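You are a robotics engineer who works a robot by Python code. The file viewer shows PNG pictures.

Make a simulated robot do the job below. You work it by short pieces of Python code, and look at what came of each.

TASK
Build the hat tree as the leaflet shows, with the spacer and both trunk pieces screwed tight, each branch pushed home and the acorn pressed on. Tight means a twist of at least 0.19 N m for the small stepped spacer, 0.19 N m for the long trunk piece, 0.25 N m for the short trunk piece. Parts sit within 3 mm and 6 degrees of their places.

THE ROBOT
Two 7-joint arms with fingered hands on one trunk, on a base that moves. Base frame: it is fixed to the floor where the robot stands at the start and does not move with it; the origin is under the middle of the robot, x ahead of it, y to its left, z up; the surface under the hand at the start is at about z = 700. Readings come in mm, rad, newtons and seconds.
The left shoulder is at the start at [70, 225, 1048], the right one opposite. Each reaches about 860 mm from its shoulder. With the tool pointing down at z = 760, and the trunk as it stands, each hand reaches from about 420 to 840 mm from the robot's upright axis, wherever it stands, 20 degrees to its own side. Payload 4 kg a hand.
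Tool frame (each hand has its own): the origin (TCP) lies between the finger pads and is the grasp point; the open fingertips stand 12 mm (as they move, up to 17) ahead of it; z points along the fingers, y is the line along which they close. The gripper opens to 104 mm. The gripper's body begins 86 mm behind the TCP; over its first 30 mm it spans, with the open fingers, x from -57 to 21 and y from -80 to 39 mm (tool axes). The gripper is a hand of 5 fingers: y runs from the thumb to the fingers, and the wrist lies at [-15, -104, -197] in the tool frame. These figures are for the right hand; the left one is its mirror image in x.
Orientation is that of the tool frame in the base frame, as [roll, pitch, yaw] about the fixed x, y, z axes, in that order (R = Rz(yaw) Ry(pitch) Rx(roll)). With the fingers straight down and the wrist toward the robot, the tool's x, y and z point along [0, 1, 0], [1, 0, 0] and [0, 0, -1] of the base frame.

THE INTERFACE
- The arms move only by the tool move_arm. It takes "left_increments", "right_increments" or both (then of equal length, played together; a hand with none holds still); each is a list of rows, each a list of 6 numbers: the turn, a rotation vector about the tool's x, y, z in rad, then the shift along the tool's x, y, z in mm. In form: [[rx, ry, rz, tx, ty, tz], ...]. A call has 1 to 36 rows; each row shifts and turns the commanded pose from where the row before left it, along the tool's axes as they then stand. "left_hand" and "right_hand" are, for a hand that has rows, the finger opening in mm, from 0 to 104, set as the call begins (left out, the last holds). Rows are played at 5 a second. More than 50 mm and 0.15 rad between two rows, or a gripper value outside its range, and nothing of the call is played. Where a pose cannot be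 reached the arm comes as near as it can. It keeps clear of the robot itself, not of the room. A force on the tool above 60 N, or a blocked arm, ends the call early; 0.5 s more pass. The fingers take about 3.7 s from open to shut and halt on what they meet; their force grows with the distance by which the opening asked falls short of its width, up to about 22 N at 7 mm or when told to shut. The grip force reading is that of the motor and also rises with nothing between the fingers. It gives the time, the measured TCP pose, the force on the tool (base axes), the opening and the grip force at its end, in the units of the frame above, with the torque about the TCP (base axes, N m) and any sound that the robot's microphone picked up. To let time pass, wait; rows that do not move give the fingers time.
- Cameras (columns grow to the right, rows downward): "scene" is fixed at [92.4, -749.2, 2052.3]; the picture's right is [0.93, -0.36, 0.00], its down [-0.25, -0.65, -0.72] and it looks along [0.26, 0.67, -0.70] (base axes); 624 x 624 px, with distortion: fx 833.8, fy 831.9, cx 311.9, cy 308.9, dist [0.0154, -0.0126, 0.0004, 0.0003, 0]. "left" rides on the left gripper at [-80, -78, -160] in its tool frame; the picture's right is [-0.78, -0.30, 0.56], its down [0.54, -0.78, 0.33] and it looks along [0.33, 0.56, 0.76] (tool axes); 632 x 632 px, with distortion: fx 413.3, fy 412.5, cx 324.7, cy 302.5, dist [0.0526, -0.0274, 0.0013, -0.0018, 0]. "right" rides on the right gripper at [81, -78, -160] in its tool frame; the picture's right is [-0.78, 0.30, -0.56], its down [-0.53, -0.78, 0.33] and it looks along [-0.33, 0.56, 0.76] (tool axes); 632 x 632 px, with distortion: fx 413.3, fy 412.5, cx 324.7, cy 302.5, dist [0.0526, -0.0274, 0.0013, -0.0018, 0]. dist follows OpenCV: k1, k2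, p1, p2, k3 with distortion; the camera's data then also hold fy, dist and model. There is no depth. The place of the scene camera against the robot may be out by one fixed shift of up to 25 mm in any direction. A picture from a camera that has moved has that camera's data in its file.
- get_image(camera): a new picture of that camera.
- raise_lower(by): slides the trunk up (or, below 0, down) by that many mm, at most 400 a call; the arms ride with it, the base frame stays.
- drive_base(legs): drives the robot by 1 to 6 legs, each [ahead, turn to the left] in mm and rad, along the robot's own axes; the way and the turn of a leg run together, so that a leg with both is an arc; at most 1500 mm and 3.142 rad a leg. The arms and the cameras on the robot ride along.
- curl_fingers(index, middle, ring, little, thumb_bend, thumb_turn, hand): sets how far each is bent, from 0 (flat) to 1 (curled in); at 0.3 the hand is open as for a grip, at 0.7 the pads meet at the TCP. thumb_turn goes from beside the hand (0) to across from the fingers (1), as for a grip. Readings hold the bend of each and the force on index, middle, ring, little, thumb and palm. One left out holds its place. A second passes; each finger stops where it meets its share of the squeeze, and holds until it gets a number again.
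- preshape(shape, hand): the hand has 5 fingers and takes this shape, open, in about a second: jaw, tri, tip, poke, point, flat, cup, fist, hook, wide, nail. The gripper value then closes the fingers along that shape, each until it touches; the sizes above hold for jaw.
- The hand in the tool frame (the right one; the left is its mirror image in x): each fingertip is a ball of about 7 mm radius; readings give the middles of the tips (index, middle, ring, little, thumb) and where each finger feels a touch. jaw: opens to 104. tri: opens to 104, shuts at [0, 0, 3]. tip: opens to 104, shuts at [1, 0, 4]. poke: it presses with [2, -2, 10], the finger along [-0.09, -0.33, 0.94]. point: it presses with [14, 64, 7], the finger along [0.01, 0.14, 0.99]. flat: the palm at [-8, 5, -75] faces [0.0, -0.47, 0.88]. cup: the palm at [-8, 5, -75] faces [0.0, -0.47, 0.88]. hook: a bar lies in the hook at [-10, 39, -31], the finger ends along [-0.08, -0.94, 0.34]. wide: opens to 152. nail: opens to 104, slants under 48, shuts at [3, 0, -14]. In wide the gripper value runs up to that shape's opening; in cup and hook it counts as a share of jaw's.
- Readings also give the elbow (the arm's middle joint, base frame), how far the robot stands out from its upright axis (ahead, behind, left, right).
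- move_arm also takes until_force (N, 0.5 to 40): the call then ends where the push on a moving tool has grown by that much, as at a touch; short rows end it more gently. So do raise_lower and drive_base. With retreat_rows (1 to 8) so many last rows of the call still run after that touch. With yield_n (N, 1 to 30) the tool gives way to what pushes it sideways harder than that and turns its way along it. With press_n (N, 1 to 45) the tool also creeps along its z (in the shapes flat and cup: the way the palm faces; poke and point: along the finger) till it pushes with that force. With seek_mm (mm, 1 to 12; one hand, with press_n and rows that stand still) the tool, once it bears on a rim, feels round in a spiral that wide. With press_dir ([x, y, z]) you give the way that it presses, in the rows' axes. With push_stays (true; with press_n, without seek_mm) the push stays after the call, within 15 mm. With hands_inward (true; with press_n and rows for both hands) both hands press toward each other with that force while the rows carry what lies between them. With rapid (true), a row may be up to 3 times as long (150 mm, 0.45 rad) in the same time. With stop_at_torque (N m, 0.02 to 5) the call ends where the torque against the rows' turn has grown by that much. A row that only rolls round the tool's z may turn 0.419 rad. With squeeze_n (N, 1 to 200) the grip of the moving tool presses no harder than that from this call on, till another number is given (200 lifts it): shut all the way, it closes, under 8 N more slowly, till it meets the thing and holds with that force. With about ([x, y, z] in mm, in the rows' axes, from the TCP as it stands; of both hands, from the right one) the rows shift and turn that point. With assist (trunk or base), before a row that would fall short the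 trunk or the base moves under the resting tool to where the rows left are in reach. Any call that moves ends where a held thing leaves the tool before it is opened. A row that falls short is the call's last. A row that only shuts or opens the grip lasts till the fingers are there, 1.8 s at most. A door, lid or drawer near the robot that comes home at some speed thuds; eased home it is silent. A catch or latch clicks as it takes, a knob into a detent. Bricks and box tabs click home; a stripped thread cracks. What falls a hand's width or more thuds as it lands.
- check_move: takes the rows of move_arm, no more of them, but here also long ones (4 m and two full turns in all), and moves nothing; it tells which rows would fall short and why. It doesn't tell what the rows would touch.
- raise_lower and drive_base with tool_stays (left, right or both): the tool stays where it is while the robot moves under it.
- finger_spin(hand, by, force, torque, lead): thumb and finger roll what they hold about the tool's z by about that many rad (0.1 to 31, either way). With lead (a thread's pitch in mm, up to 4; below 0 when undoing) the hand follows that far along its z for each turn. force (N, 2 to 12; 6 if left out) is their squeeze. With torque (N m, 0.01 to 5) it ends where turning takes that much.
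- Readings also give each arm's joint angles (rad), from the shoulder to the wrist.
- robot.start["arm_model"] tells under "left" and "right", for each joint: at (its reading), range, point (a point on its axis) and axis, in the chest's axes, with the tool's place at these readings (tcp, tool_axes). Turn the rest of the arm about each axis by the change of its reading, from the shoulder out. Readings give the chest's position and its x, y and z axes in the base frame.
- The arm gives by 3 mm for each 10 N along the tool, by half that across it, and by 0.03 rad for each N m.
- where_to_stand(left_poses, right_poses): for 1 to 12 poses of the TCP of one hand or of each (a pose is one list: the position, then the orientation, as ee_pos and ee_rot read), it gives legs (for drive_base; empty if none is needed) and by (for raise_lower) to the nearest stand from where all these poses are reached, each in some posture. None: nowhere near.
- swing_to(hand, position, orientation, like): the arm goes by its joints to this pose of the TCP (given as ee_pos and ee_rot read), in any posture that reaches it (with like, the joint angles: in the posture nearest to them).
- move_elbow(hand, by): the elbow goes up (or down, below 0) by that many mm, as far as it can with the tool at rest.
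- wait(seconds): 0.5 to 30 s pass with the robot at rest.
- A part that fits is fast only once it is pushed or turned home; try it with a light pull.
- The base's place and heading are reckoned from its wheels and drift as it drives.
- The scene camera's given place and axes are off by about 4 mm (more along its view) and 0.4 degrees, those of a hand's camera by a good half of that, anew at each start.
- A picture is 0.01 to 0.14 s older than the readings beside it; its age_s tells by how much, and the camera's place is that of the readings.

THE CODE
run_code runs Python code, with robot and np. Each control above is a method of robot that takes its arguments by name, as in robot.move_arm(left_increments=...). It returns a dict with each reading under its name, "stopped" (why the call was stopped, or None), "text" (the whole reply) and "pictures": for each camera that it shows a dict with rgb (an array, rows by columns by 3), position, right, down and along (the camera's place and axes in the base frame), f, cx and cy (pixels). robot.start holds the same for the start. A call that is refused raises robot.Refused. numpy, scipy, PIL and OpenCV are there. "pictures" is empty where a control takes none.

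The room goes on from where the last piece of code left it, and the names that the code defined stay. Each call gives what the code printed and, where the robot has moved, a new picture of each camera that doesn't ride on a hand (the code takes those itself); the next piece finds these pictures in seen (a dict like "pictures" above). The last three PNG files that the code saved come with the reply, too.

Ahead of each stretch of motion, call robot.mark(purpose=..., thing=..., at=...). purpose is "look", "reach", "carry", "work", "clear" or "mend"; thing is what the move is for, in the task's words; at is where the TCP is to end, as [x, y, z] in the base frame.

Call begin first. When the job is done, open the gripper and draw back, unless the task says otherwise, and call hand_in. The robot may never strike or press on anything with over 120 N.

Request:
begin()

```text
The code runs in /workdir/runs/start0.
time: 0.0
left_ee_pos: [368.0, 433.0, 960.0]
left_ee_rot: [3.141, -0.001, 1.57]
left_wrist_force: [0.7, -0.2, -0.5]
left_wrist_torque: [0.01, 0.01, 0.02]
left_opening: 103.8
left_grip_force: 0.0
left_shape: jaw
left_bend: [0.3, 0.3, 0.3, 0.3, 0.3, 0.97]
left_finger forces: [0.1, 0.0, 0.0, 0.0, 0.0, 0.0]
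left_fingertips: [[-5.8, 57.6, 3.3], [10.6, 59.8, 3.6], [28.2, 60.4, 0.1], [42.9, 56.3, -18.2], [-0.1, -58.7, 2.3]]
left_joint angles: [1.087, 1.998, -0.824, 2.244, 1.682, -1.072, 0.384]
left_elbow: [-33.0, 531.0, 1117.0]
right_ee_pos: [435.8, 67.8, 982.7]
right_ee_rot: [-3.141, -0.001, 1.571]
right_wrist_force: [-0.3, -1.0, 0.4]
right_wrist_torque: [-0.01, 0.02, 0.01]
right_opening: 103.7
right_grip_force: 0.0
right_shape: jaw
right_bend: [0.3, 0.3, 0.3, 0.3, 0.3, 0.97]
right_finger forces: [0.0, 0.0, 0.0, 0.1, 0.0, 0.0]
right_fingertips: [[6.5, 57.8, 2.4], [-10.9, 59.1, 4.1], [-27.9, 58.8, 0.0], [-43.2, 56.5, -19.5], [0.0, -59.7, 1.3]]
right_joint angles: [1.984, 0.15, -1.525, 1.908, -1.784, 1.655, -1.4]
right_elbow: [372.7, -252.8, 1180.6]
trunk travel left (down, up): [-543.0, 397.0]
robot x, y, heading: [2.3, 1.6, 0.002]
stands out: [512.0, 270.0, 603.0, 312.0]
chest position: [0.2, 0.3, 1047.2]
chest axes: [[1.0, 0.0, -0.0001], [0.0, 1.0, -0.0002], [0.0001, 0.0002, 1.0]]
at 0 s; pictures: scene
```

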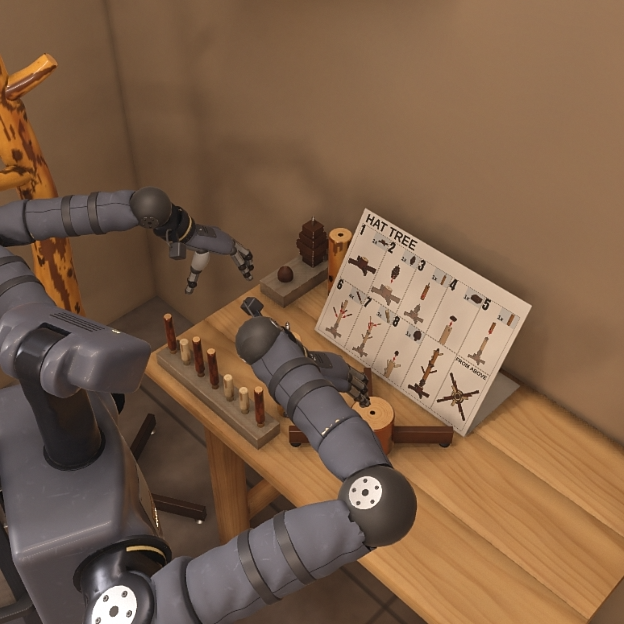

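```python
from PIL import Image
import cv2, json
def save(p,name,scale=1,crop=None):
    im=Image.fromarray(p['rgb'].astype('uint8'))
    if crop: im=im.crop(crop)
    if scale!=1: im=im.resize((int(im.width*scale),int(im.height*scale)),Image.LANCZOS)
    im.save(name)
P={}
for c in ['scene','left','right']:
    r=robot.get_image(camera=c)
    P[c]=r['pictures'][c]
    print({k:v for k,v in P[c].items() if k!='rgb'})
save(P['scene'],'s.png',4,(300,190,550,440))
save(P['left'],'l.png',1.6); save(P['right'],'r.png',1.6)
print(robot.start.keys()); print(robot.start['arm_model'])
```

```text
{'position': array([  92.4, -749.2, 2052.3]), 'right': array([ 0.9321, -0.3622,  0.    ]), 'down': array([-0.2526, -0.6499, -0.7168]), 'along': array([ 0.2596,  0.6681, -0.6973]), 'f': 833.8, 'cx': 311.9, 'cy': 308.9, 'fy': 831.9, 'dist': array([ 0.0154, -0.0126,  0.0004,  0.0003,  0.    ]), 'model': 'radial', 'age_s': 0.019}
{'position': array([ 290.5,  351.4, 1119.3]), 'right': array([-0.2965, -0.7762, -0.5564]), 'down': array([-0.7769,  0.5348, -0.3323]), 'along': array([ 0.5556,  0.3337, -0.7616]), 'f': 413.3, 'cx': 324.7, 'cy': 302.5, 'fy': 412.5, 'dist': array([ 0.0526, -0.0274,  0.0013, -0.0018,  0.    ]), 'model': 'radial', 'age_s': 0.044}
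{'position': array([ 358.2,  148. , 1141.3]), 'right': array([ 0.2944, -0.7757,  0.5582]), 'down': array([-0.7768, -0.5345, -0.3332]), 'along': array([ 0.5568, -0.3355, -0.7599]), 'f': 413.3, 'cx': 324.7, 'cy': 302.5, 'fy': 412.5, 'dist': array([ 0.0526, -0.0274,  0.0013, -0.0018,  0.    ]), 'model': 'radial', 'age_s': 0.033}
dict_keys(['stopped', 'text', 'time', 'left_ee_pos', 'left_ee_rot', 'left_wrist_force', 'left_wrist_torque', 'left_opening', 'left_grip_force', 'left_shape', 'left_bend', 'left_finger forces', 'left_fingertips', 'left_joint angles', 'left_elbow', 'right_ee_pos', 'right_ee_rot', 'right_wrist_force', 'right_wrist_torque', 'right_opening', 'right_grip_force', 'right_shape', 'right_bend', 'right_finger forces', 'right_fingertips', 'right_joint angles', 'right_elbow', 'trunk travel left (down, up)', 'robot x, y, heading', 'stands out', 'chest position', 'chest axes', 'pictures', 'arm_model'])
{'left': {'at': [1.08804, 1.99788, -0.82467, 2.2438, 1.68197, -1.07198, 0.38432], 'range': [[-1.15192, 2.96706], [-0.40143, 2.56563], [-2.56563, 2.56563], [0.03491, 2.51327], [-2.86234, 2.86234], [-2.00713, 2.00713], [-3.00197, 3.00197]], 'point': [[69.9, 154.8, 0.1], [69.9, 224.8, 0.1], [33.6, 314.9, 19.2], [-33.0, 531.2, 69.4], [65.6, 516.5, 86.8], [263.3, 447.0, 109.5], [296.4, 447.0, 65.6]], 'axis': [[0.0, -1.0, -0.0002], [0.4641, -0.0002, 0.8858], [0.3668, -0.9102, -0.1924], [0.2066, 0.2813, -0.9371], [-0.9379, 0.3297, -0.1078], [-0.2998, -0.9269, -0.226], [-0.6018, 0.0, 0.7986]], 'slides': [False, False, False, False, False, False, False], 'tcp': [367.7, 432.1, -87.8], 'tool_axes': [[0.0004, 1.0, 0.0003], [1.0, -0.0004, 0.0], [0.0, 0.0003, -1.0]]}, 'right': {'at': [1.98461, 0.15062, -1.52524, 1.9073, -1.7846, 1.65527, -1.39923], 'range': [[-1.15192, 2.96706],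 [-0.40143, 2.56563], [-2.56563, 2.56563], [0.03491, 2.51327], [-2.86234, 2.86234], [-2.00713, 2.00713], [-3.00197, 3.00197]], 'point': [[69.9, -155.2, 0.0], [69.9, -225.2, 0.0], [159.5, -240.1, 39.4], [371.0, -255.0, 133.3], [370.3, -153.9, 138.0], [331.0, 53.1, 130.6], [364.1, 53.1, 86.7]], 'axis': [[0.0, -1.0, -0.0002], [0.4022, 0.0002, -0.9156], [0.9052, -0.1501, 0.3976], [-0.408, -0.0452, 0.9119], [-0.1866, 0.9818, -0.0349], [-0.7868, -0.1706, -0.5931], [0.6019, 0.0002, -0.7985]], 'slides': [False, False, False, False, False, False, False], 'tcp': [435.5, 68.1, -66.6], 'tool_axes': [[0.0, 1.0, 0.0002], [1.0, 0.0, 0.0002], [0.0002, 0.0002, -1.0]]}}
at 0 s; pictures: s.png, l.png, r.png
```

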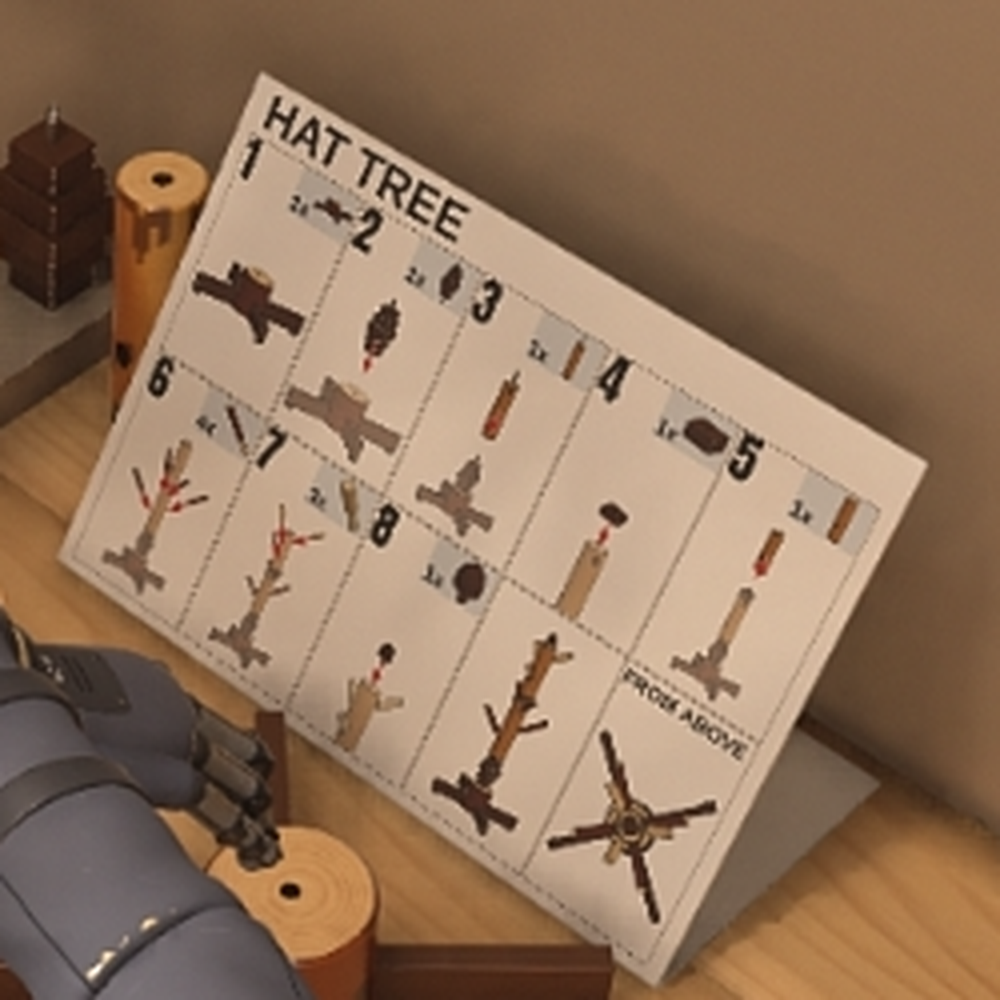

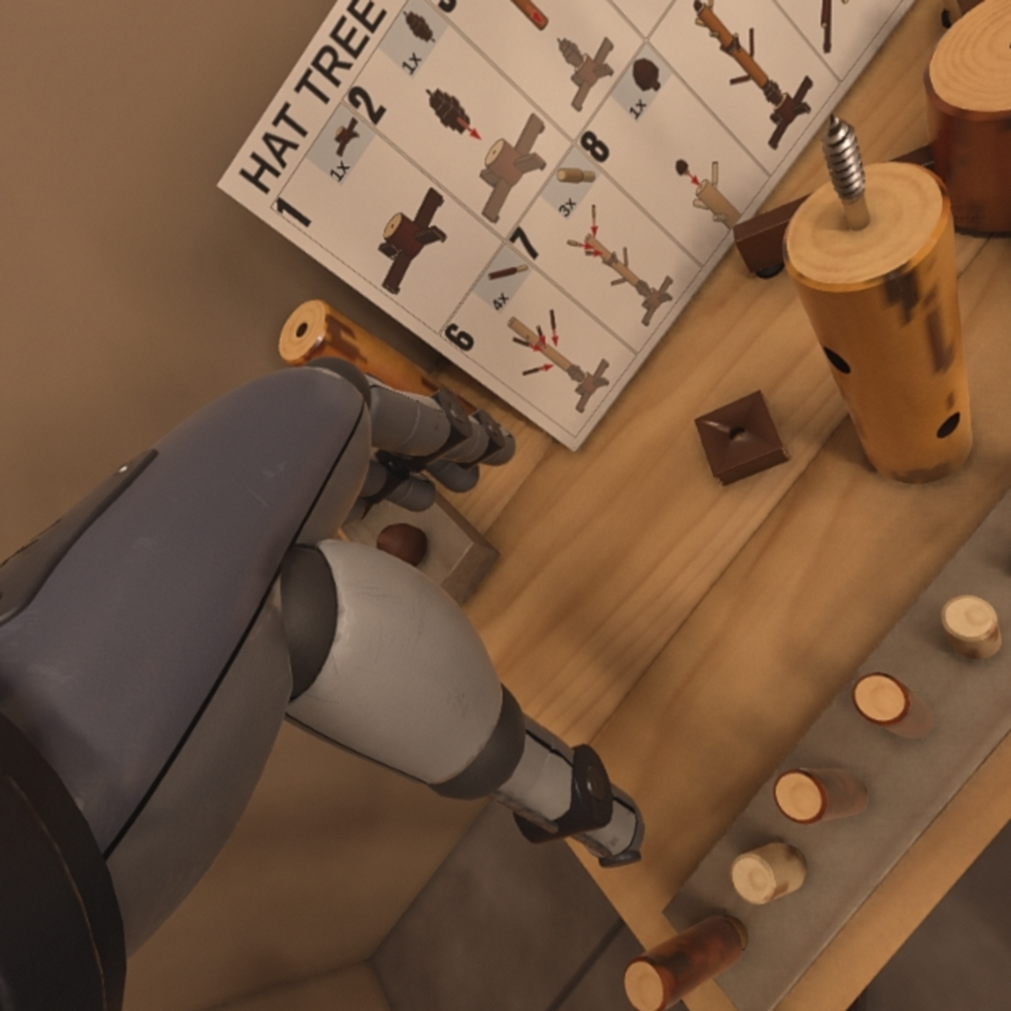

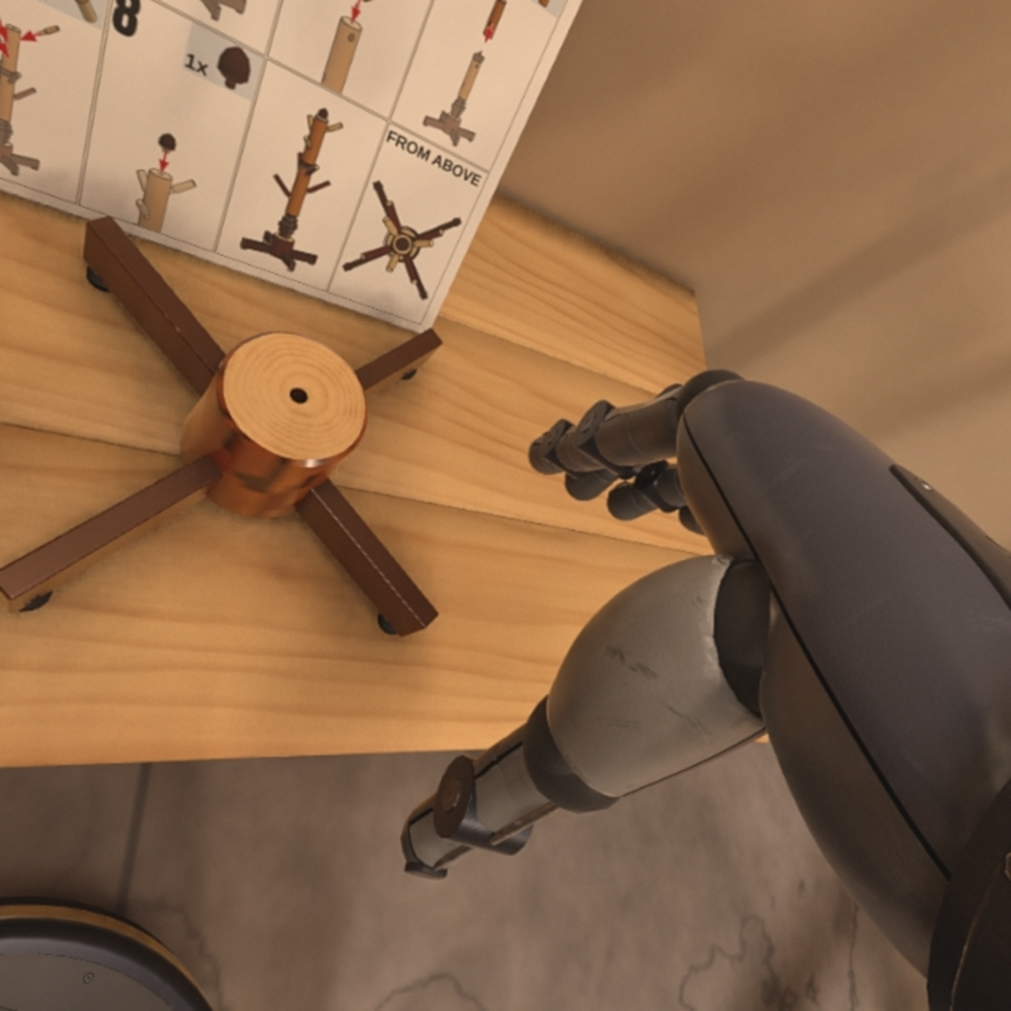

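```python
def avg(c,n=6):
    ims=[]
    for i in range(n):
        p=robot.get_image(camera=c)['pictures'][c]; ims.append(p['rgb'].astype(float))
    p=dict(p); p['rgb']=np.clip(np.mean(ims,0),0,255).astype('uint8'); return p
P0={c:avg(c) for c in ['scene','left','right']}
save(P0['scene'],'s.png',4,(140,195,400,455))
save(P0['left'],'l.png',3,(130,0,560,290))
save(P0['right'],'r.png',3.5,(0,0,370,220))
```

```text
at 0 s; pictures: s.png, l.png, r.png
```

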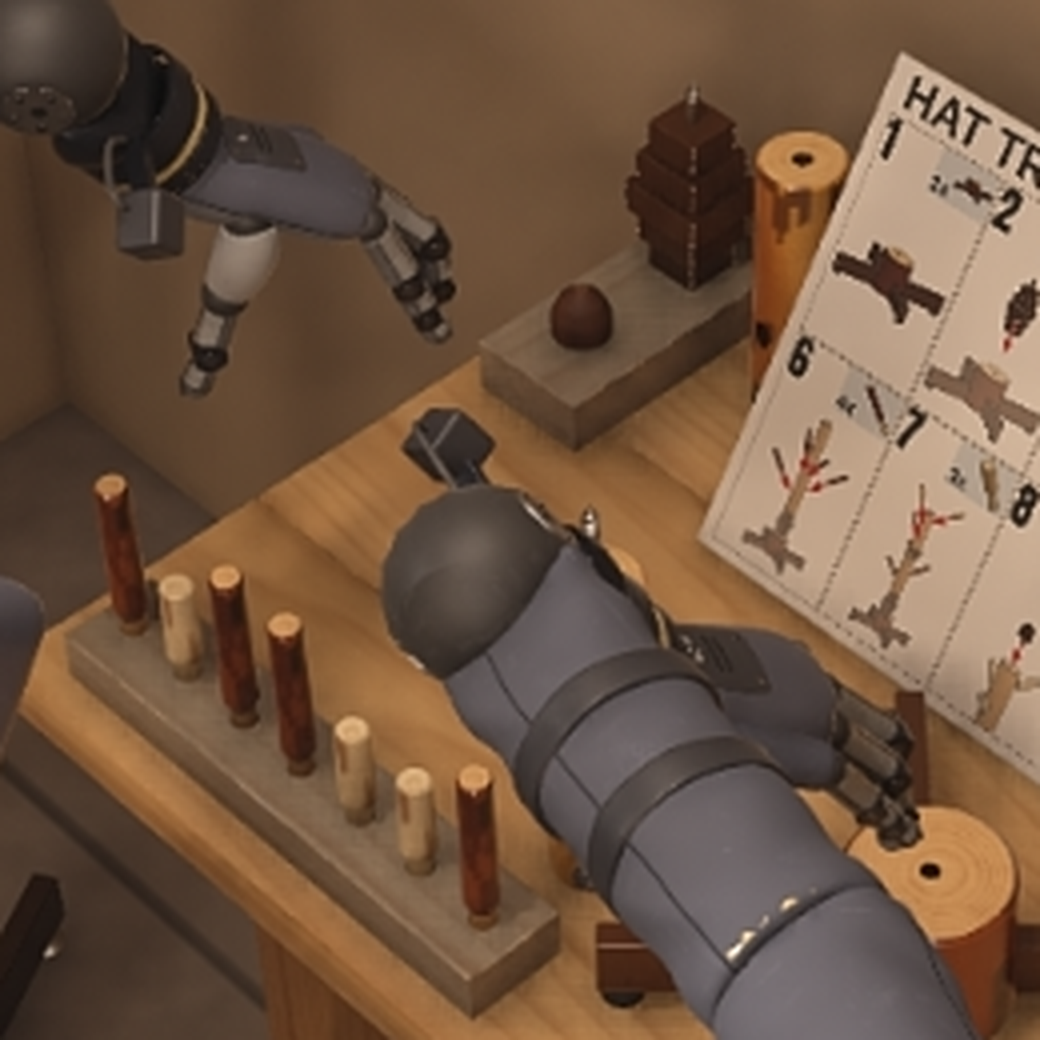

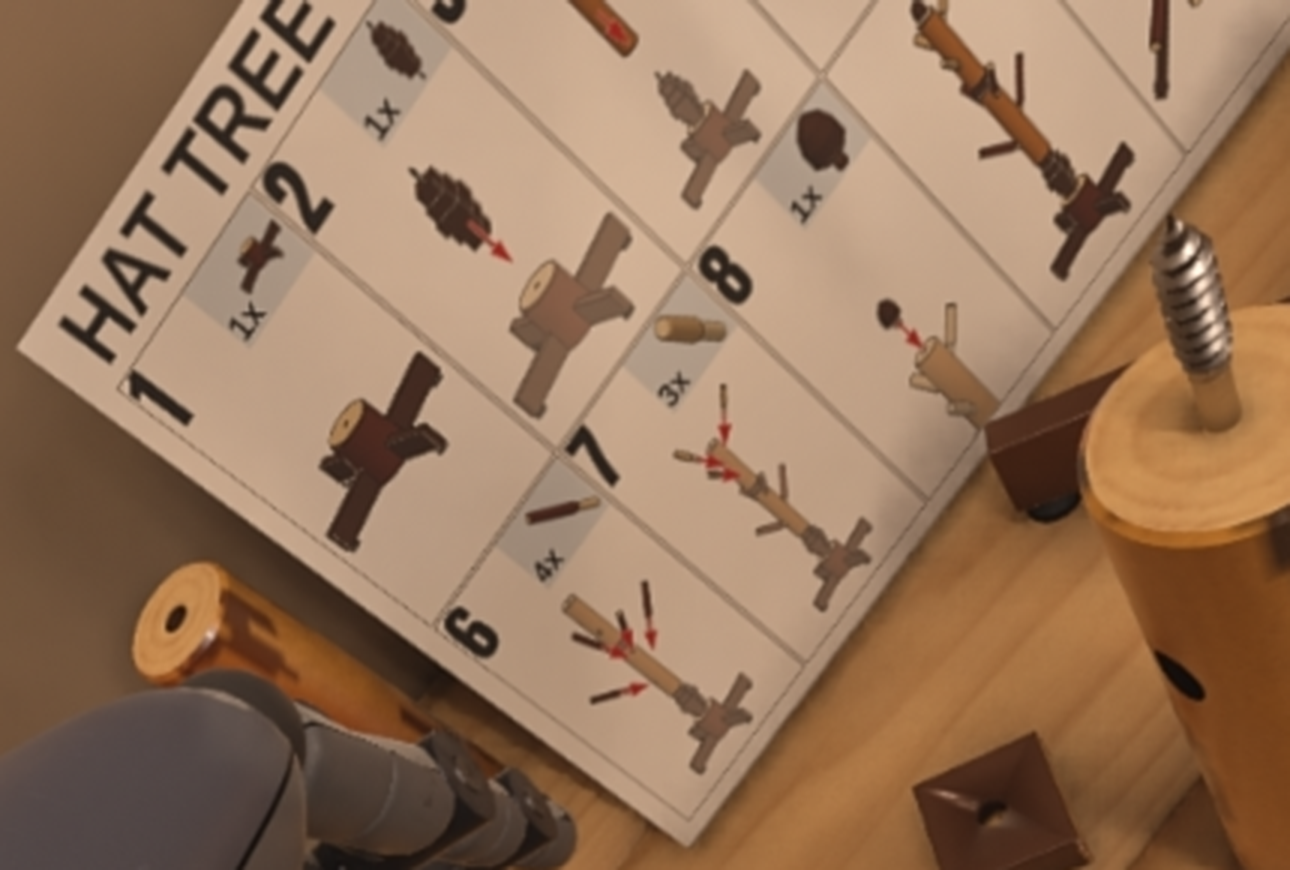

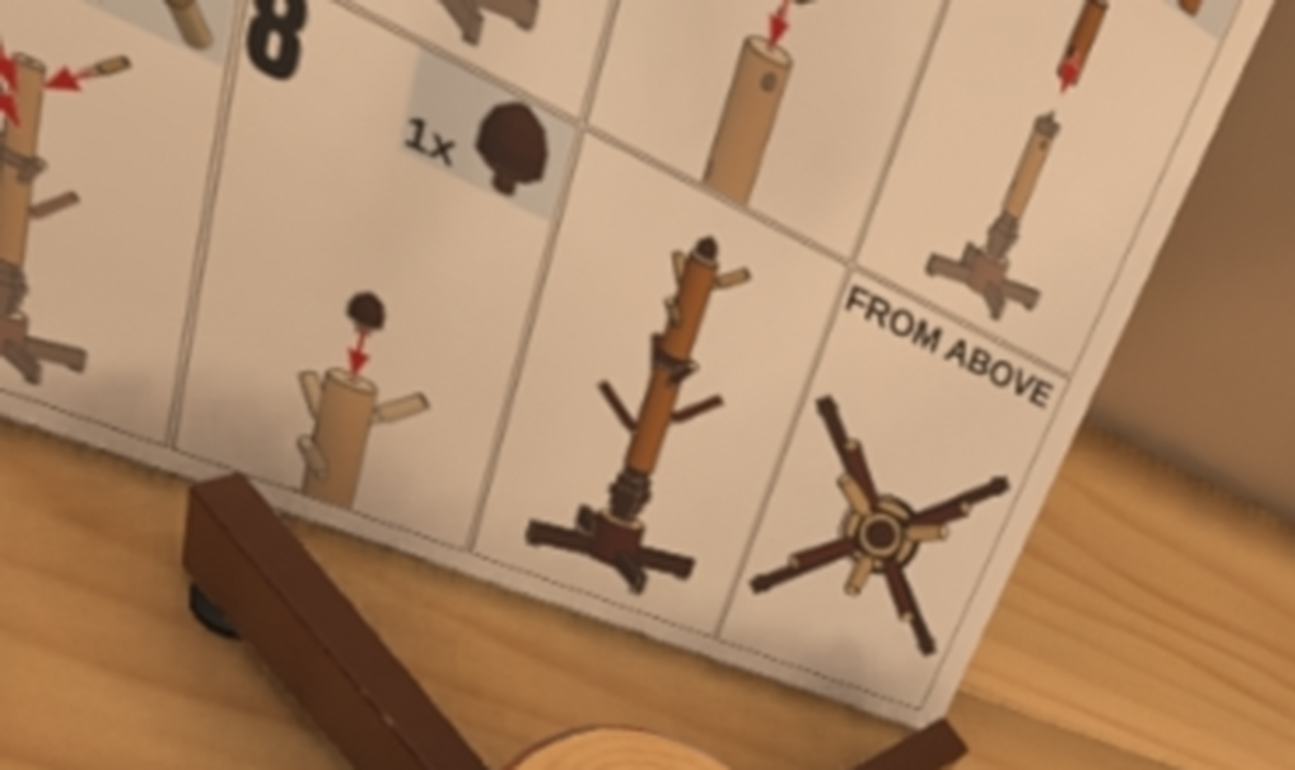

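```python
from scipy.spatial.transform import Rotation as Rot
def K_(p): return np.array([[p['f'],0,p['cx']],[0,p['fy'],p['cy']],[0,0,1.]])
def Rc(p): return np.array([p['right'],p['down'],p['along']])
def ray(p,u,v):
    x=cv2.undistortPoints(np.array([[[u,v]]],float),K_(p),np.array(p['dist'],float))[0,0]
    d=Rc(p).T@np.array([x[0],x[1],1.]); return np.array(p['position'],float),d/np.linalg.norm(d)
def proj(p,X):
    X=np.atleast_2d(np.array(X,float)); Xc=(X-p['position'])@Rc(p).T
    uv,_=cv2.projectPoints(Xc,np.zeros(3),np.zeros(3),K_(p),np.array(p['dist'],float)); return uv[:,0,:].squeeze()
def onz(p,u,v,z):
    o,d=ray(p,u,v); return o+d*(z-o[2])/d[2]
def tri(*obs):
    A=np.zeros((3,3));b=np.zeros(3);rs=[]
    for p,u,v in obs:
        o,d=ray(p,u,v); M=np.eye(3)-np.outer(d,d); A+=M;b+=M@o; rs.append((o,M))
    X=np.linalg.solve(A,b); return X.round(1),[round(float(np.linalg.norm(M@(X-o))),1) for o,M in rs]
def zc(u,v,scale,crop): return (crop[0]+(u+.5)/scale-.5,crop[1]+(v+.5)/scale-.5)
np.set_printoptions(precision=3,suppress=True)
S,L,R=P0['scene'],P0['left'],P0['right']
sz=lambda u,v:(S,)+zc(u,v,4,(140,195))
lz=lambda u,v:(L,)+zc(u,v,1.6,(0,0))
rz=lambda u,v:(R,)+zc(u,v,1.6,(0,0))
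print('base hole',tri(sz(930,871),rz(298,395)))
print('short top',tri(sz(801,159),lz(302,330)))
print('long tip',tri(sz(590,507),lz(833,115)))
print('acorn',tri(sz(582,318),lz(402,545)))
print('b1',tri(sz(111,485),lz(645,985)))
print('b2',tri(sz(176,586),lz(753,877)))
print('b3',tri(sz(226,577),lz(799,796)))
print('b4',tri(sz(285,625),lz(881,698)))
print('b5',tri(sz(352,728),lz(969,618)))
print('leaflet corner',tri(sz(699,540),lz(575,450)),tri(sz(902,52),lz(218,186)))
print('collar',onz(*lz(738,433),712))
print('rack corner',tri(sz(578,408),lz(498,555)))
print('long bottom',onz(*lz(918,440),700))
save(L,'l.png',4,(400,50,632,320))
save(L,'l2.png',5,(160,170,340,390))
save(S,'s.png',8,(255,205,375,315))
```

```text
base hole (array([565.7, 144.9, 802.7]), [3.7, 3.7])
short top (array([667.4, 560.8, 891.4]), [0.3, 0.3])
long tip (array([448.4, 288.6, 957.8]), [3.8, 3.8])
acorn (array([553.5, 605.9, 776.4]), [2.7, 2.7])
b1 (array([264.8, 506.8, 830.6]), [6.6, 6.6])
b2 (array([283.5, 459. , 796.3]), [7.0, 7.0])
b3 (array([301.7, 415.3, 839.9]), [6.3, 6.3])
b4 (array([319.7, 372.2, 841.7]), [6.1, 6.1])
b5 (array([338.3, 330.6, 801.3]), [6.0, 6.0])
leaflet corner (array([575.2, 470.9, 717.1]), [5.2, 5.2]) (array([711.9, 532.7, 971.3]), [0.8, 0.8])
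collar [520.307 367.83  712.   ]
rack corner (array([528.3, 555.6, 746.5]), [6.6, 6.6])
long bottom [459.318 287.224 700.   ]
at 0 s; pictures: l.png, l2.png, s.png
```

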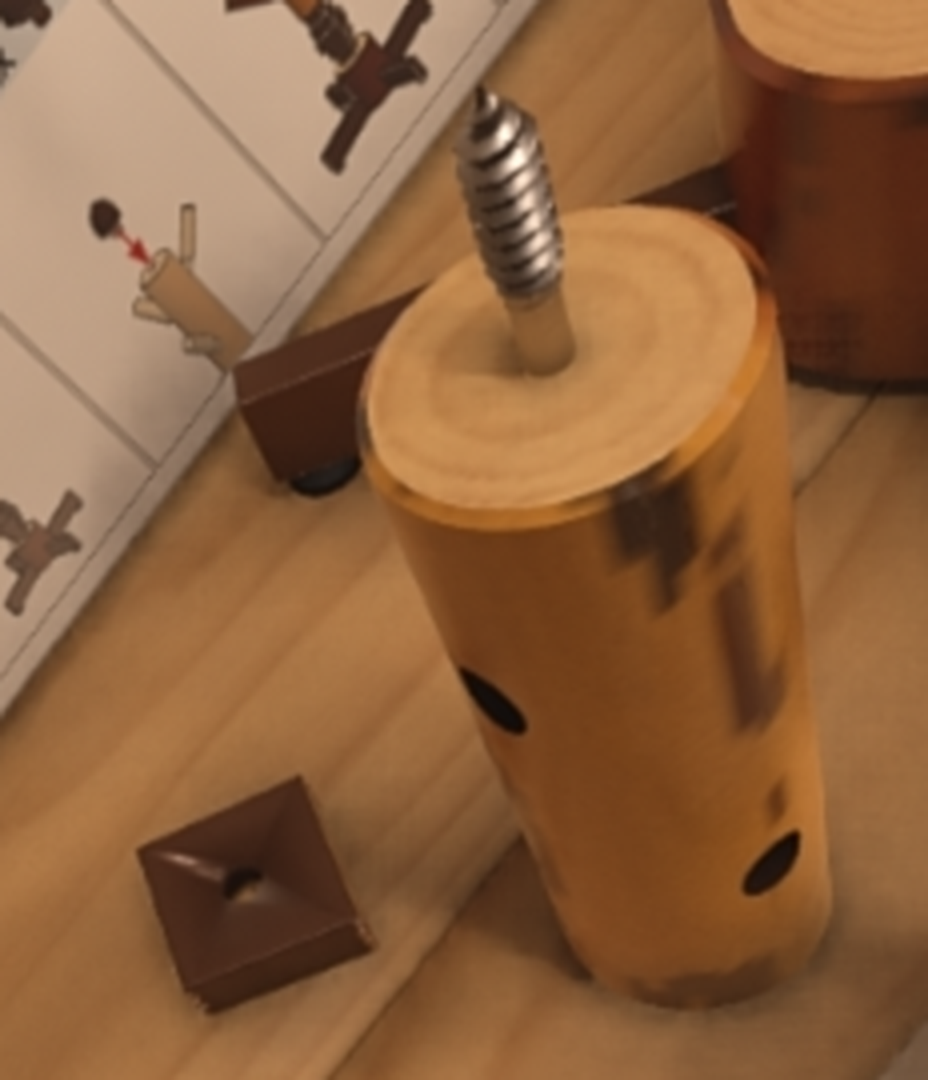

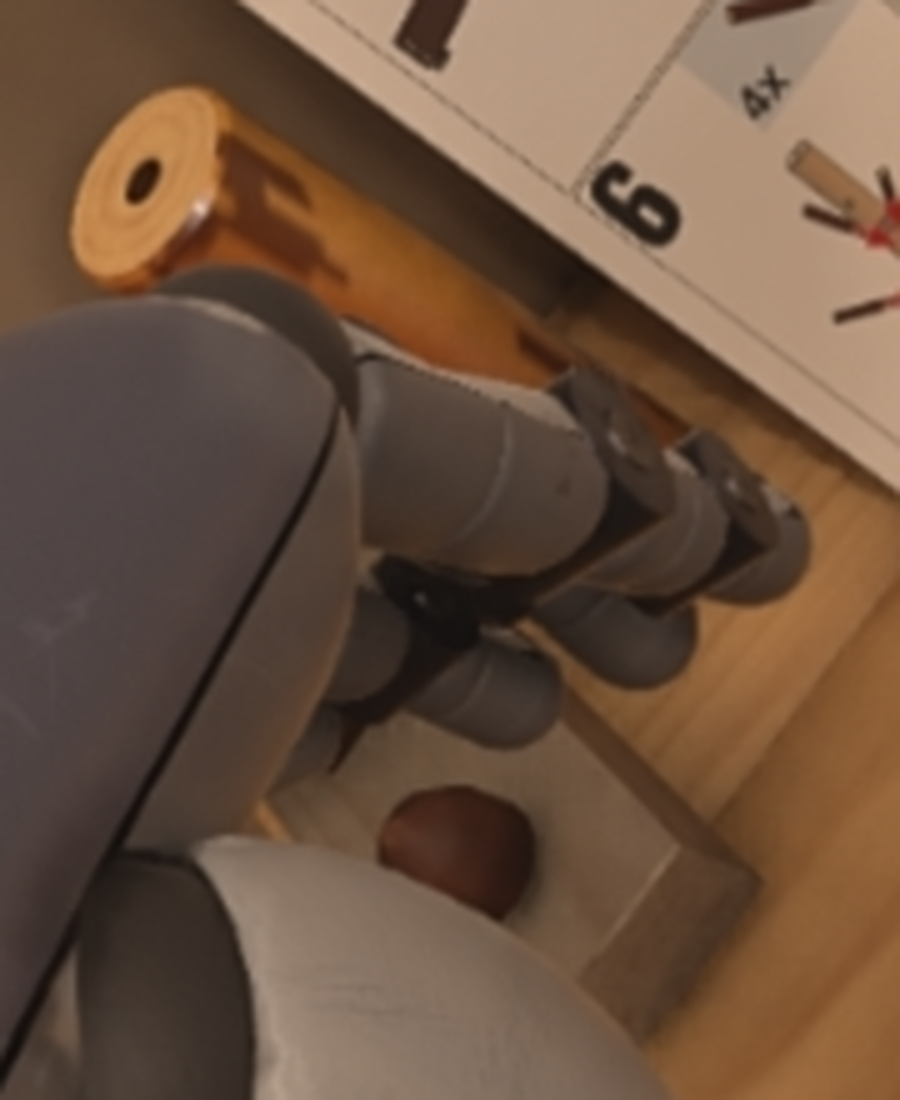

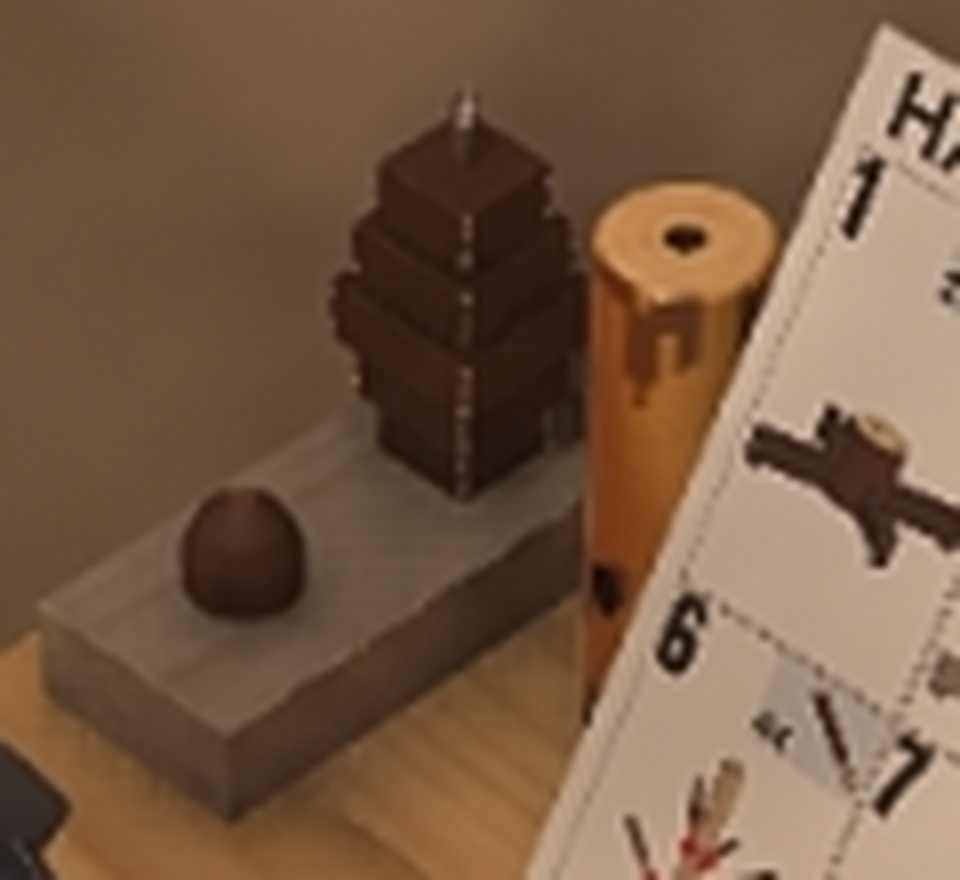

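```python
def und(p,uv):
    uv=np.array(uv,float).reshape(-1,1,2)
    return cv2.undistortPoints(uv,K_(p),np.array(p['dist'],float))[:,0,:]
def dis(p,xy):
    xy=np.array(xy,float).reshape(-1,2); X=np.c_[xy,np.ones(len(xy))]
    return cv2.projectPoints(X,np.zeros(3),np.zeros(3),K_(p),np.array(p['dist'],float))[0][:,0,:]
# leaflet corners in scene: TL,TR,BR,BL
cs=[zc(262,71,4,(300,190)),zc(930,464,4,(300,190)),zc(659,987,4,(300,190)),zc(58,559,4,(300,190))]
W,H=1200,850
dst=np.array([[0,0],[W,0],[W,H],[0,H]],float)
Hs=cv2.getPerspectiveTransform(dst.astype('f4'),und(S,cs).astype('f4'))
def rect(p,Hm):
    g=np.stack(np.meshgrid(np.arange(W),np.arange(H)),-1).reshape(-1,1,2).astype(float)
    xy=cv2.perspectiveTransform(g,Hm)[:,0,:]
    uv=dis(p,np.clip(xy,-1.2,1.2)).reshape(H,W,2).astype('f4')
    return cv2.remap(p['rgb'],uv[...,0],uv[...,1],cv2.INTER_CUBIC)
rs=rect(S,Hs); Image.fromarray(rs).save('s.png')
print([onz(S,*cs[2],717),onz(S,*cs[3],717),onz(S,*cs[1],971)])
```

```text
[array([739.684,  82.216, 717.   ]), array([570.29 , 466.935, 717.   ]), array([881.01 , 146.293, 971.   ])]
at 0 s; pictures: s.png
```

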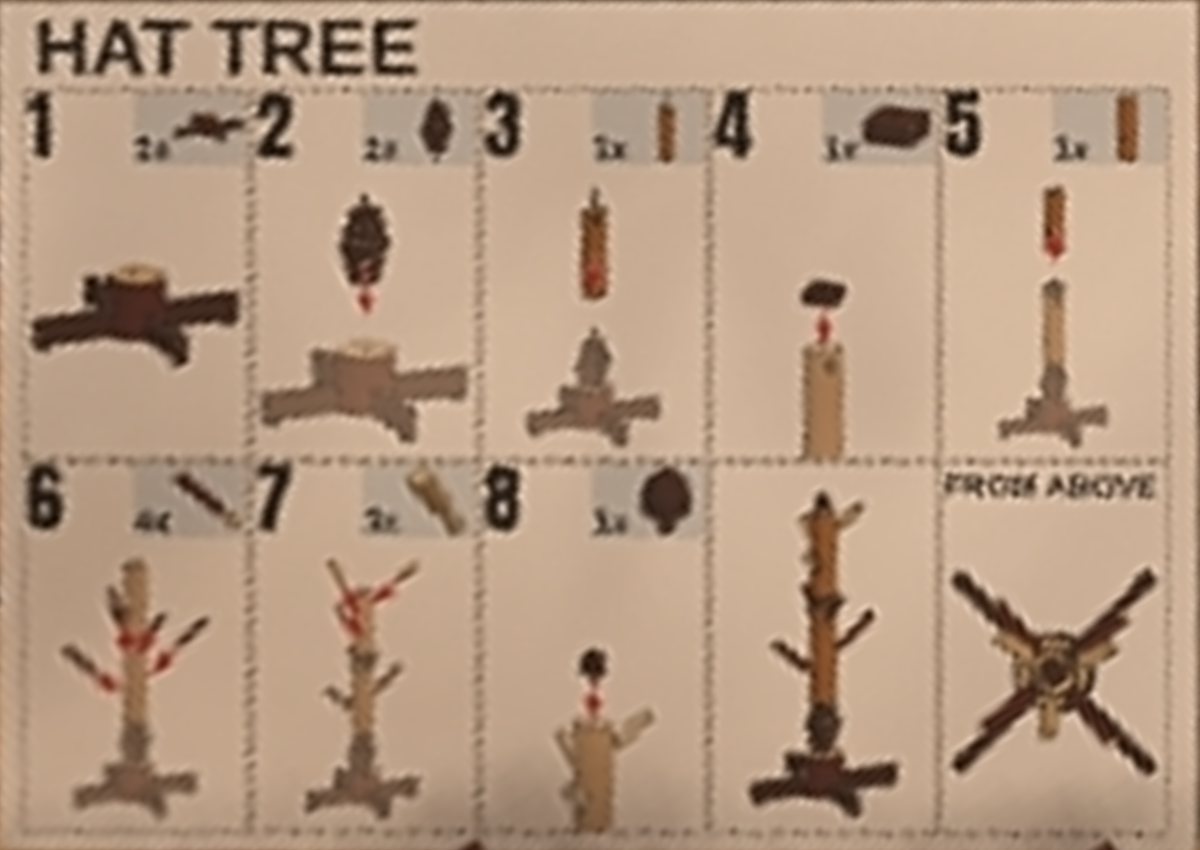

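```python
def Hfrom(p,rectpts,impts):
    return cv2.findHomography(np.array(rectpts,float),und(p,impts))[0]
l3=lambda u,v:zc(u,v,3,(130,0)); r35=lambda u,v:zc(u,v,3.5,(0,0))
Hl=Hfrom(L,[[0,0],[0,H],[250,461],[480,461],[708,461],[480,832]],[l3(17,348),l3(690,845),l3(557,452),l3(688,268),l3(822,76),l3(926,499)])
Hr=Hfrom(R,[[708,461],[939,461],[1169,461],[1169,832],[708,832],[480,832]],[r35(584,125),r35(852,264),r35(1071,378),r35(922,710),r35(470,549),r35(174,445)])
rl,rr=rect(L,Hl),rect(R,Hr)
Image.fromarray(rl).save('l.png');Image.fromarray(rr).save('r.png')
```

```text
at 0 s; pictures: l.png, r.png
```

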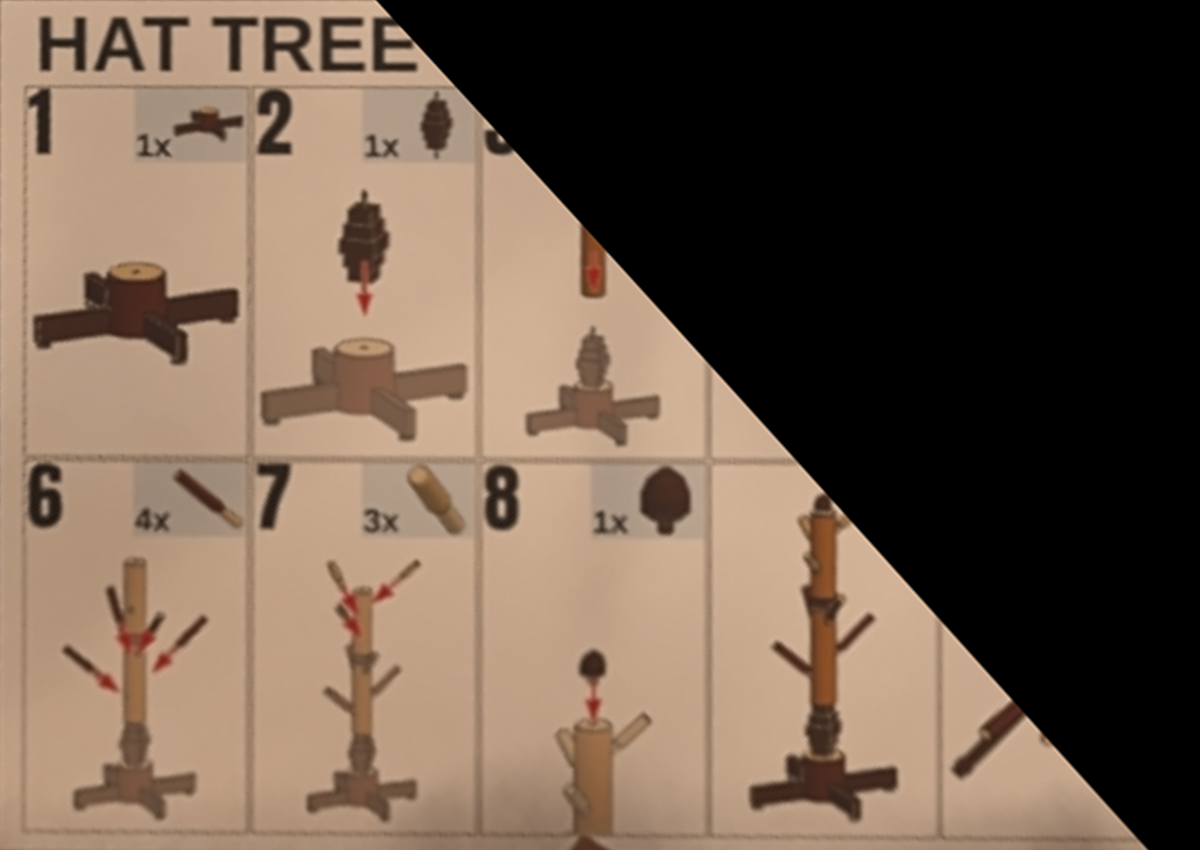

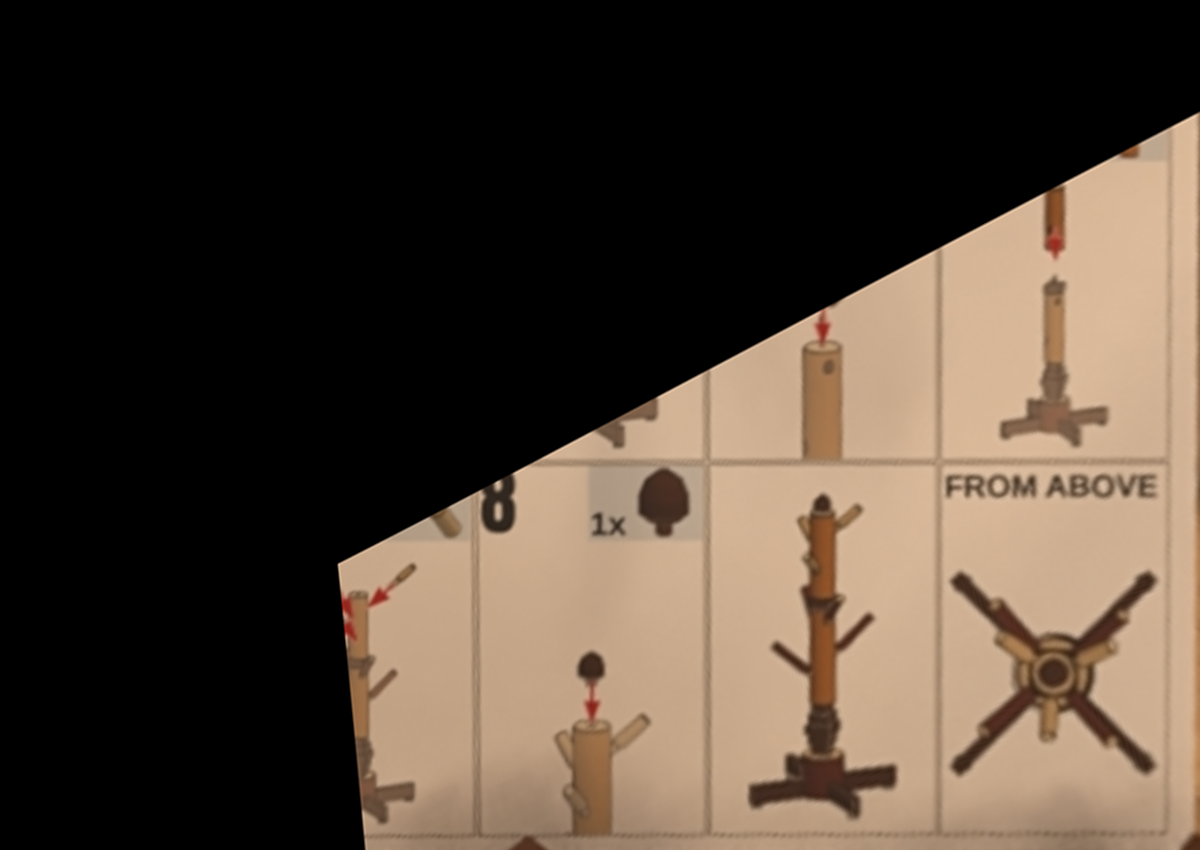

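```python
from scipy.optimize import least_squares
def g(im): 
    a=cv2.cvtColor(im,cv2.COLOR_RGB2GRAY).astype('f4'); return cv2.GaussianBlur(a,(0,0),2)
def match(a,b,x,y,h=35,s=15):
    if x-h-s<0 or y-h-s<0 or x+h+s>=W or y+h+s>=H: return None
    t=a[y-h:y+h+1,x-h:x+h+1]; w=b[y-h-s:y+h+s+1,x-h-s:x+h+s+1]
    if (w<3).any(): return None
    m=cv2.matchTemplate(w,t,cv2.TM_CCOEFF_NORMED); j,i=np.unravel_index(m.argmax(),m.shape)
    if m.max()<.9 or min(i,j)==0 or max(i,j)==2*s: return None
    dx=(m[j,i-1]-m[j,i+1])/(2*(m[j,i-1]-2*m[j,i]+m[j,i+1])); dy=(m[j-1,i]-m[j+1,i])/(2*(m[j-1,i]-2*m[j,i]+m[j+1,i]))
    return x+i-s+dx,y+j-s+dy
gs,gl,gr=g(rs),g(rl),g(rr)
def back(p,Hm,xy): return dis(p,cv2.perspectiveTransform(np.array([[xy]],float),Hm)[0])[0]
for c in P0: P0[c]['cam']=c
OBS={}
for (x,y) in [(70,52),(250,55),(280,125),(135,305),(365,240),(365,385),(595,400),(52,500),(275,500),(505,505),(665,505),(135,640),(135,780),(365,780),(593,730),(823,660),(823,770),(1050,670),(1050,490),(1055,410),(1120,600),(1120,750)]:
    o=[(S,*back(S,Hs,(x,y)))]
    for p,Hm,gg in [(L,Hl,gl),(R,Hr,gr)]:
        m=match(gs,gg,x,y)
        if m: o.append((p,*back(p,Hm,m)))
    if len(o)>1: OBS['lf%d_%d'%(x,y)]=o
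OBS['base']=[sz(930,871),rz(298,395)]
OBS['short']=[(S,*zc(685,238,8,(255,205))),(L,*zc(143,182,5,(160,170)))]
OBS['b1']=[sz(111,485),lz(645,985)]
OBS['b2']=[sz(176,586),lz(753,877)]
OBS['b3']=[sz(226,577),lz(799,796)]
OBS['b4']=[sz(285,625),lz(881,698)]
OBS['b5']=[sz(352,728),lz(969,618)]
CAL={c:np.zeros(6) for c in P0}
def cal(p,C=None):
    c=(C or CAL)[p['cam']]; q=dict(p); M=Rc(p)
    q['position']=np.array(p['position'])+M.T@c[:3]
    M2=Rot.from_rotvec(c[3:]).as_matrix()@M
    q['right'],q['down'],q['along']=M2; return q
FIX=[]  # (p,u,v,X,sigma_px)
def bundle(extra=None,verbose=True):
    names=list(OBS); X0=[tri(*[(cal(p),u,v) for p,u,v in OBS[n]])[0] for n in names]
    cams=['scene','left','right']
    def f(x):
        C={c:x[6*i:6*i+6] for i,c in enumerate(cams)}; X=x[18:].reshape(-1,3); r=[]; cache={}
        def cc(p):
            if id(p) not in cache: cache[id(p)]=cal(p,C)
            return cache[id(p)]
        for n,Xi in zip(names,X):
            for p,u,v in OBS[n]: r+=list((proj(cc(p),Xi)-(u,v))/(0.3 if p['cam']=='scene' else 0.6))
        for p,u,v,Xf,s in FIX: r+=list((proj(cc(p),Xf)-(u,v))/s)
        r+=list(C['scene'][:3]/14)+list(C['scene'][3:]/.005)
        for c in cams[1:]: r+=list(C[c][:3]/1.8)+list(C[c][3:]/.0035)
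        if extra: r+=extra(dict(zip(names,X)))
        return np.array(r)
    x0=np.r_[np.concatenate([CAL[c] for c in cams]),np.ravel(X0)]
    s=least_squares(f,x0,x_scale='jac',loss='soft_l1',f_scale=2)
    for i,c in enumerate(cams): CAL[c]=s.x[6*i:6*i+6]
    X=dict(zip(names,s.x[18:].reshape(-1,3)))
    if verbose:
        print(CAL,s.cost)
        for n in names:
            print(n,X[n].round(1),[ (p['cam'][0],(proj(cal(p),X[n])-(u,v)).round(1).tolist()) for p,u,v in OBS[n]])
    return X
X=bundle()
```

```text
{'scene': array([ 0.538,  4.278, -4.764, -0.003, -0.007,  0.002]), 'left': array([ 0.43 , -0.243, -0.183,  0.002, -0.002, -0.001]), 'right': array([-0.458, -0.394, -0.18 , -0.001,  0.   ,  0.001])} 3.4026670380105584
lf70_52 [731.  512.1 948.9] [('s', [0.0, 0.1]), ('l', [-0.1, 0.0])]
lf250_55 [756.1 452.9 947.8] [('s', [0.0, 0.0]), ('l', [-0.1, -0.0])]
lf280_125 [748.9 438.2 926. ] [('s', [0.0, 0.0]), ('l', [-0.0, -0.0])]
lf135_305 [698.7 472.6 870.1] [('s', [-0.0, 0.0]), ('l', [-0.0, -0.0])]
lf365_240 [742.1 402.1 890.1] [('s', [-0.0, 0.0]), ('l', [-0.1, -0.0])]
lf365_385 [718.4 391.8 845. ] [('s', [0.0, -0.0]), ('l', [0.1, 0.0])]
lf595_400 [748.4 315.4 840.5] [('s', [0.0, -0.0]), ('l', [0.0, 0.0])]
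lf52_500 [654.9 485.9 809.3] [('s', [0.0, -0.0]), ('l', [0.0, 0.0])]
lf275_500 [686.7 412.8 809.4] [('s', [0.0, -0.1]), ('l', [0.1, 0.0])]
lf505_505 [718.6 337.4 807.7] [('s', [0.0, -0.0]), ('l', [0.1, 0.0])]
lf665_505 [741.3 285.2 807.8] [('s', [0.0, -0.0]), ('l', [-0.0, -0.0]), ('r', [-0.0, 0.1])]
lf135_640 [643.8 448.7 765.7] [('s', [0.0, -0.1]), ('l', [0.1, 0.1])]
lf135_780 [620.9 438.7 721.9] [('s', [0.0, -0.0]), ('l', [0.1, 0.0])]
lf365_780 [653.6 363.4 722.1] [('s', [0.0, -0.0]), ('l', [0.0, 0.0])]
lf593_730 [694.2 292.5 738. ] [('s', [0.0, -0.1]), ('l', [0.1, 0.1]), ('r', [0.0, 0.1])]
lf823_660 [738.3 222.6 759.7] [('s', [0.0, -0.0]), ('l', [0.1, 0.0]), ('r', [-0.0, -0.0])]
lf823_770 [720.3 214.7 725.5] [('s', [0.0, -0.0]), ('l', [0.1, 0.0]), ('r', [-0.0, 0.0])]
lf1050_670 [768.5 147.8 757. ] [('s', [-0.0, 0.0]), ('r', [0.0, -0.1])]
lf1050_490 [797.8 160.5 813. ] [('s', [-0.0, 0.0]), ('r', [0.0, -0.0])]
lf1055_410 [811.5 164.6 837.8] [('s', [-0.0, 0.0]), ('r', [0.0, -0.0])]
lf1120_600 [789.8 130.2 778.4] [('s', [-0.0, 0.1]), ('r', [0.0, -0.2])]
lf1120_750 [765.6 119.7 731.9] [('s', [0.0, -0.0]), ('r', [-0.0, 0.1])]
base [578.8 146.9 788.9] [('s', [-0.0, 0.0]), ('r', [0.0, -0.0])]
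short [688.6 572.7 877.3] [('s', [0.0, 0.0]), ('l', [-0.1, -0.0])]
b1 [270.3 499.9 836.2] [('s', [0.1, 0.0]), ('l', [-0.0, 0.1])]
b2 [289.1 457.  795.2] [('s', [0.2, -0.0]), ('l', [0.0, 0.2])]
b3 [307.2 414.6 836.2] [('s', [-0.1, 0.0]), ('l', [-0.0, -0.1])]
b4 [325.5 371.5 836.6] [('s', [-0.1, 0.0]), ('l', [-0.0, -0.1])]
b5 [344.2 329.3 796. ] [('s', [-0.2, 0.1]), ('l', [-0.1, -0.2])]
at 0 s; pictures: none, as the robot has not moved
```

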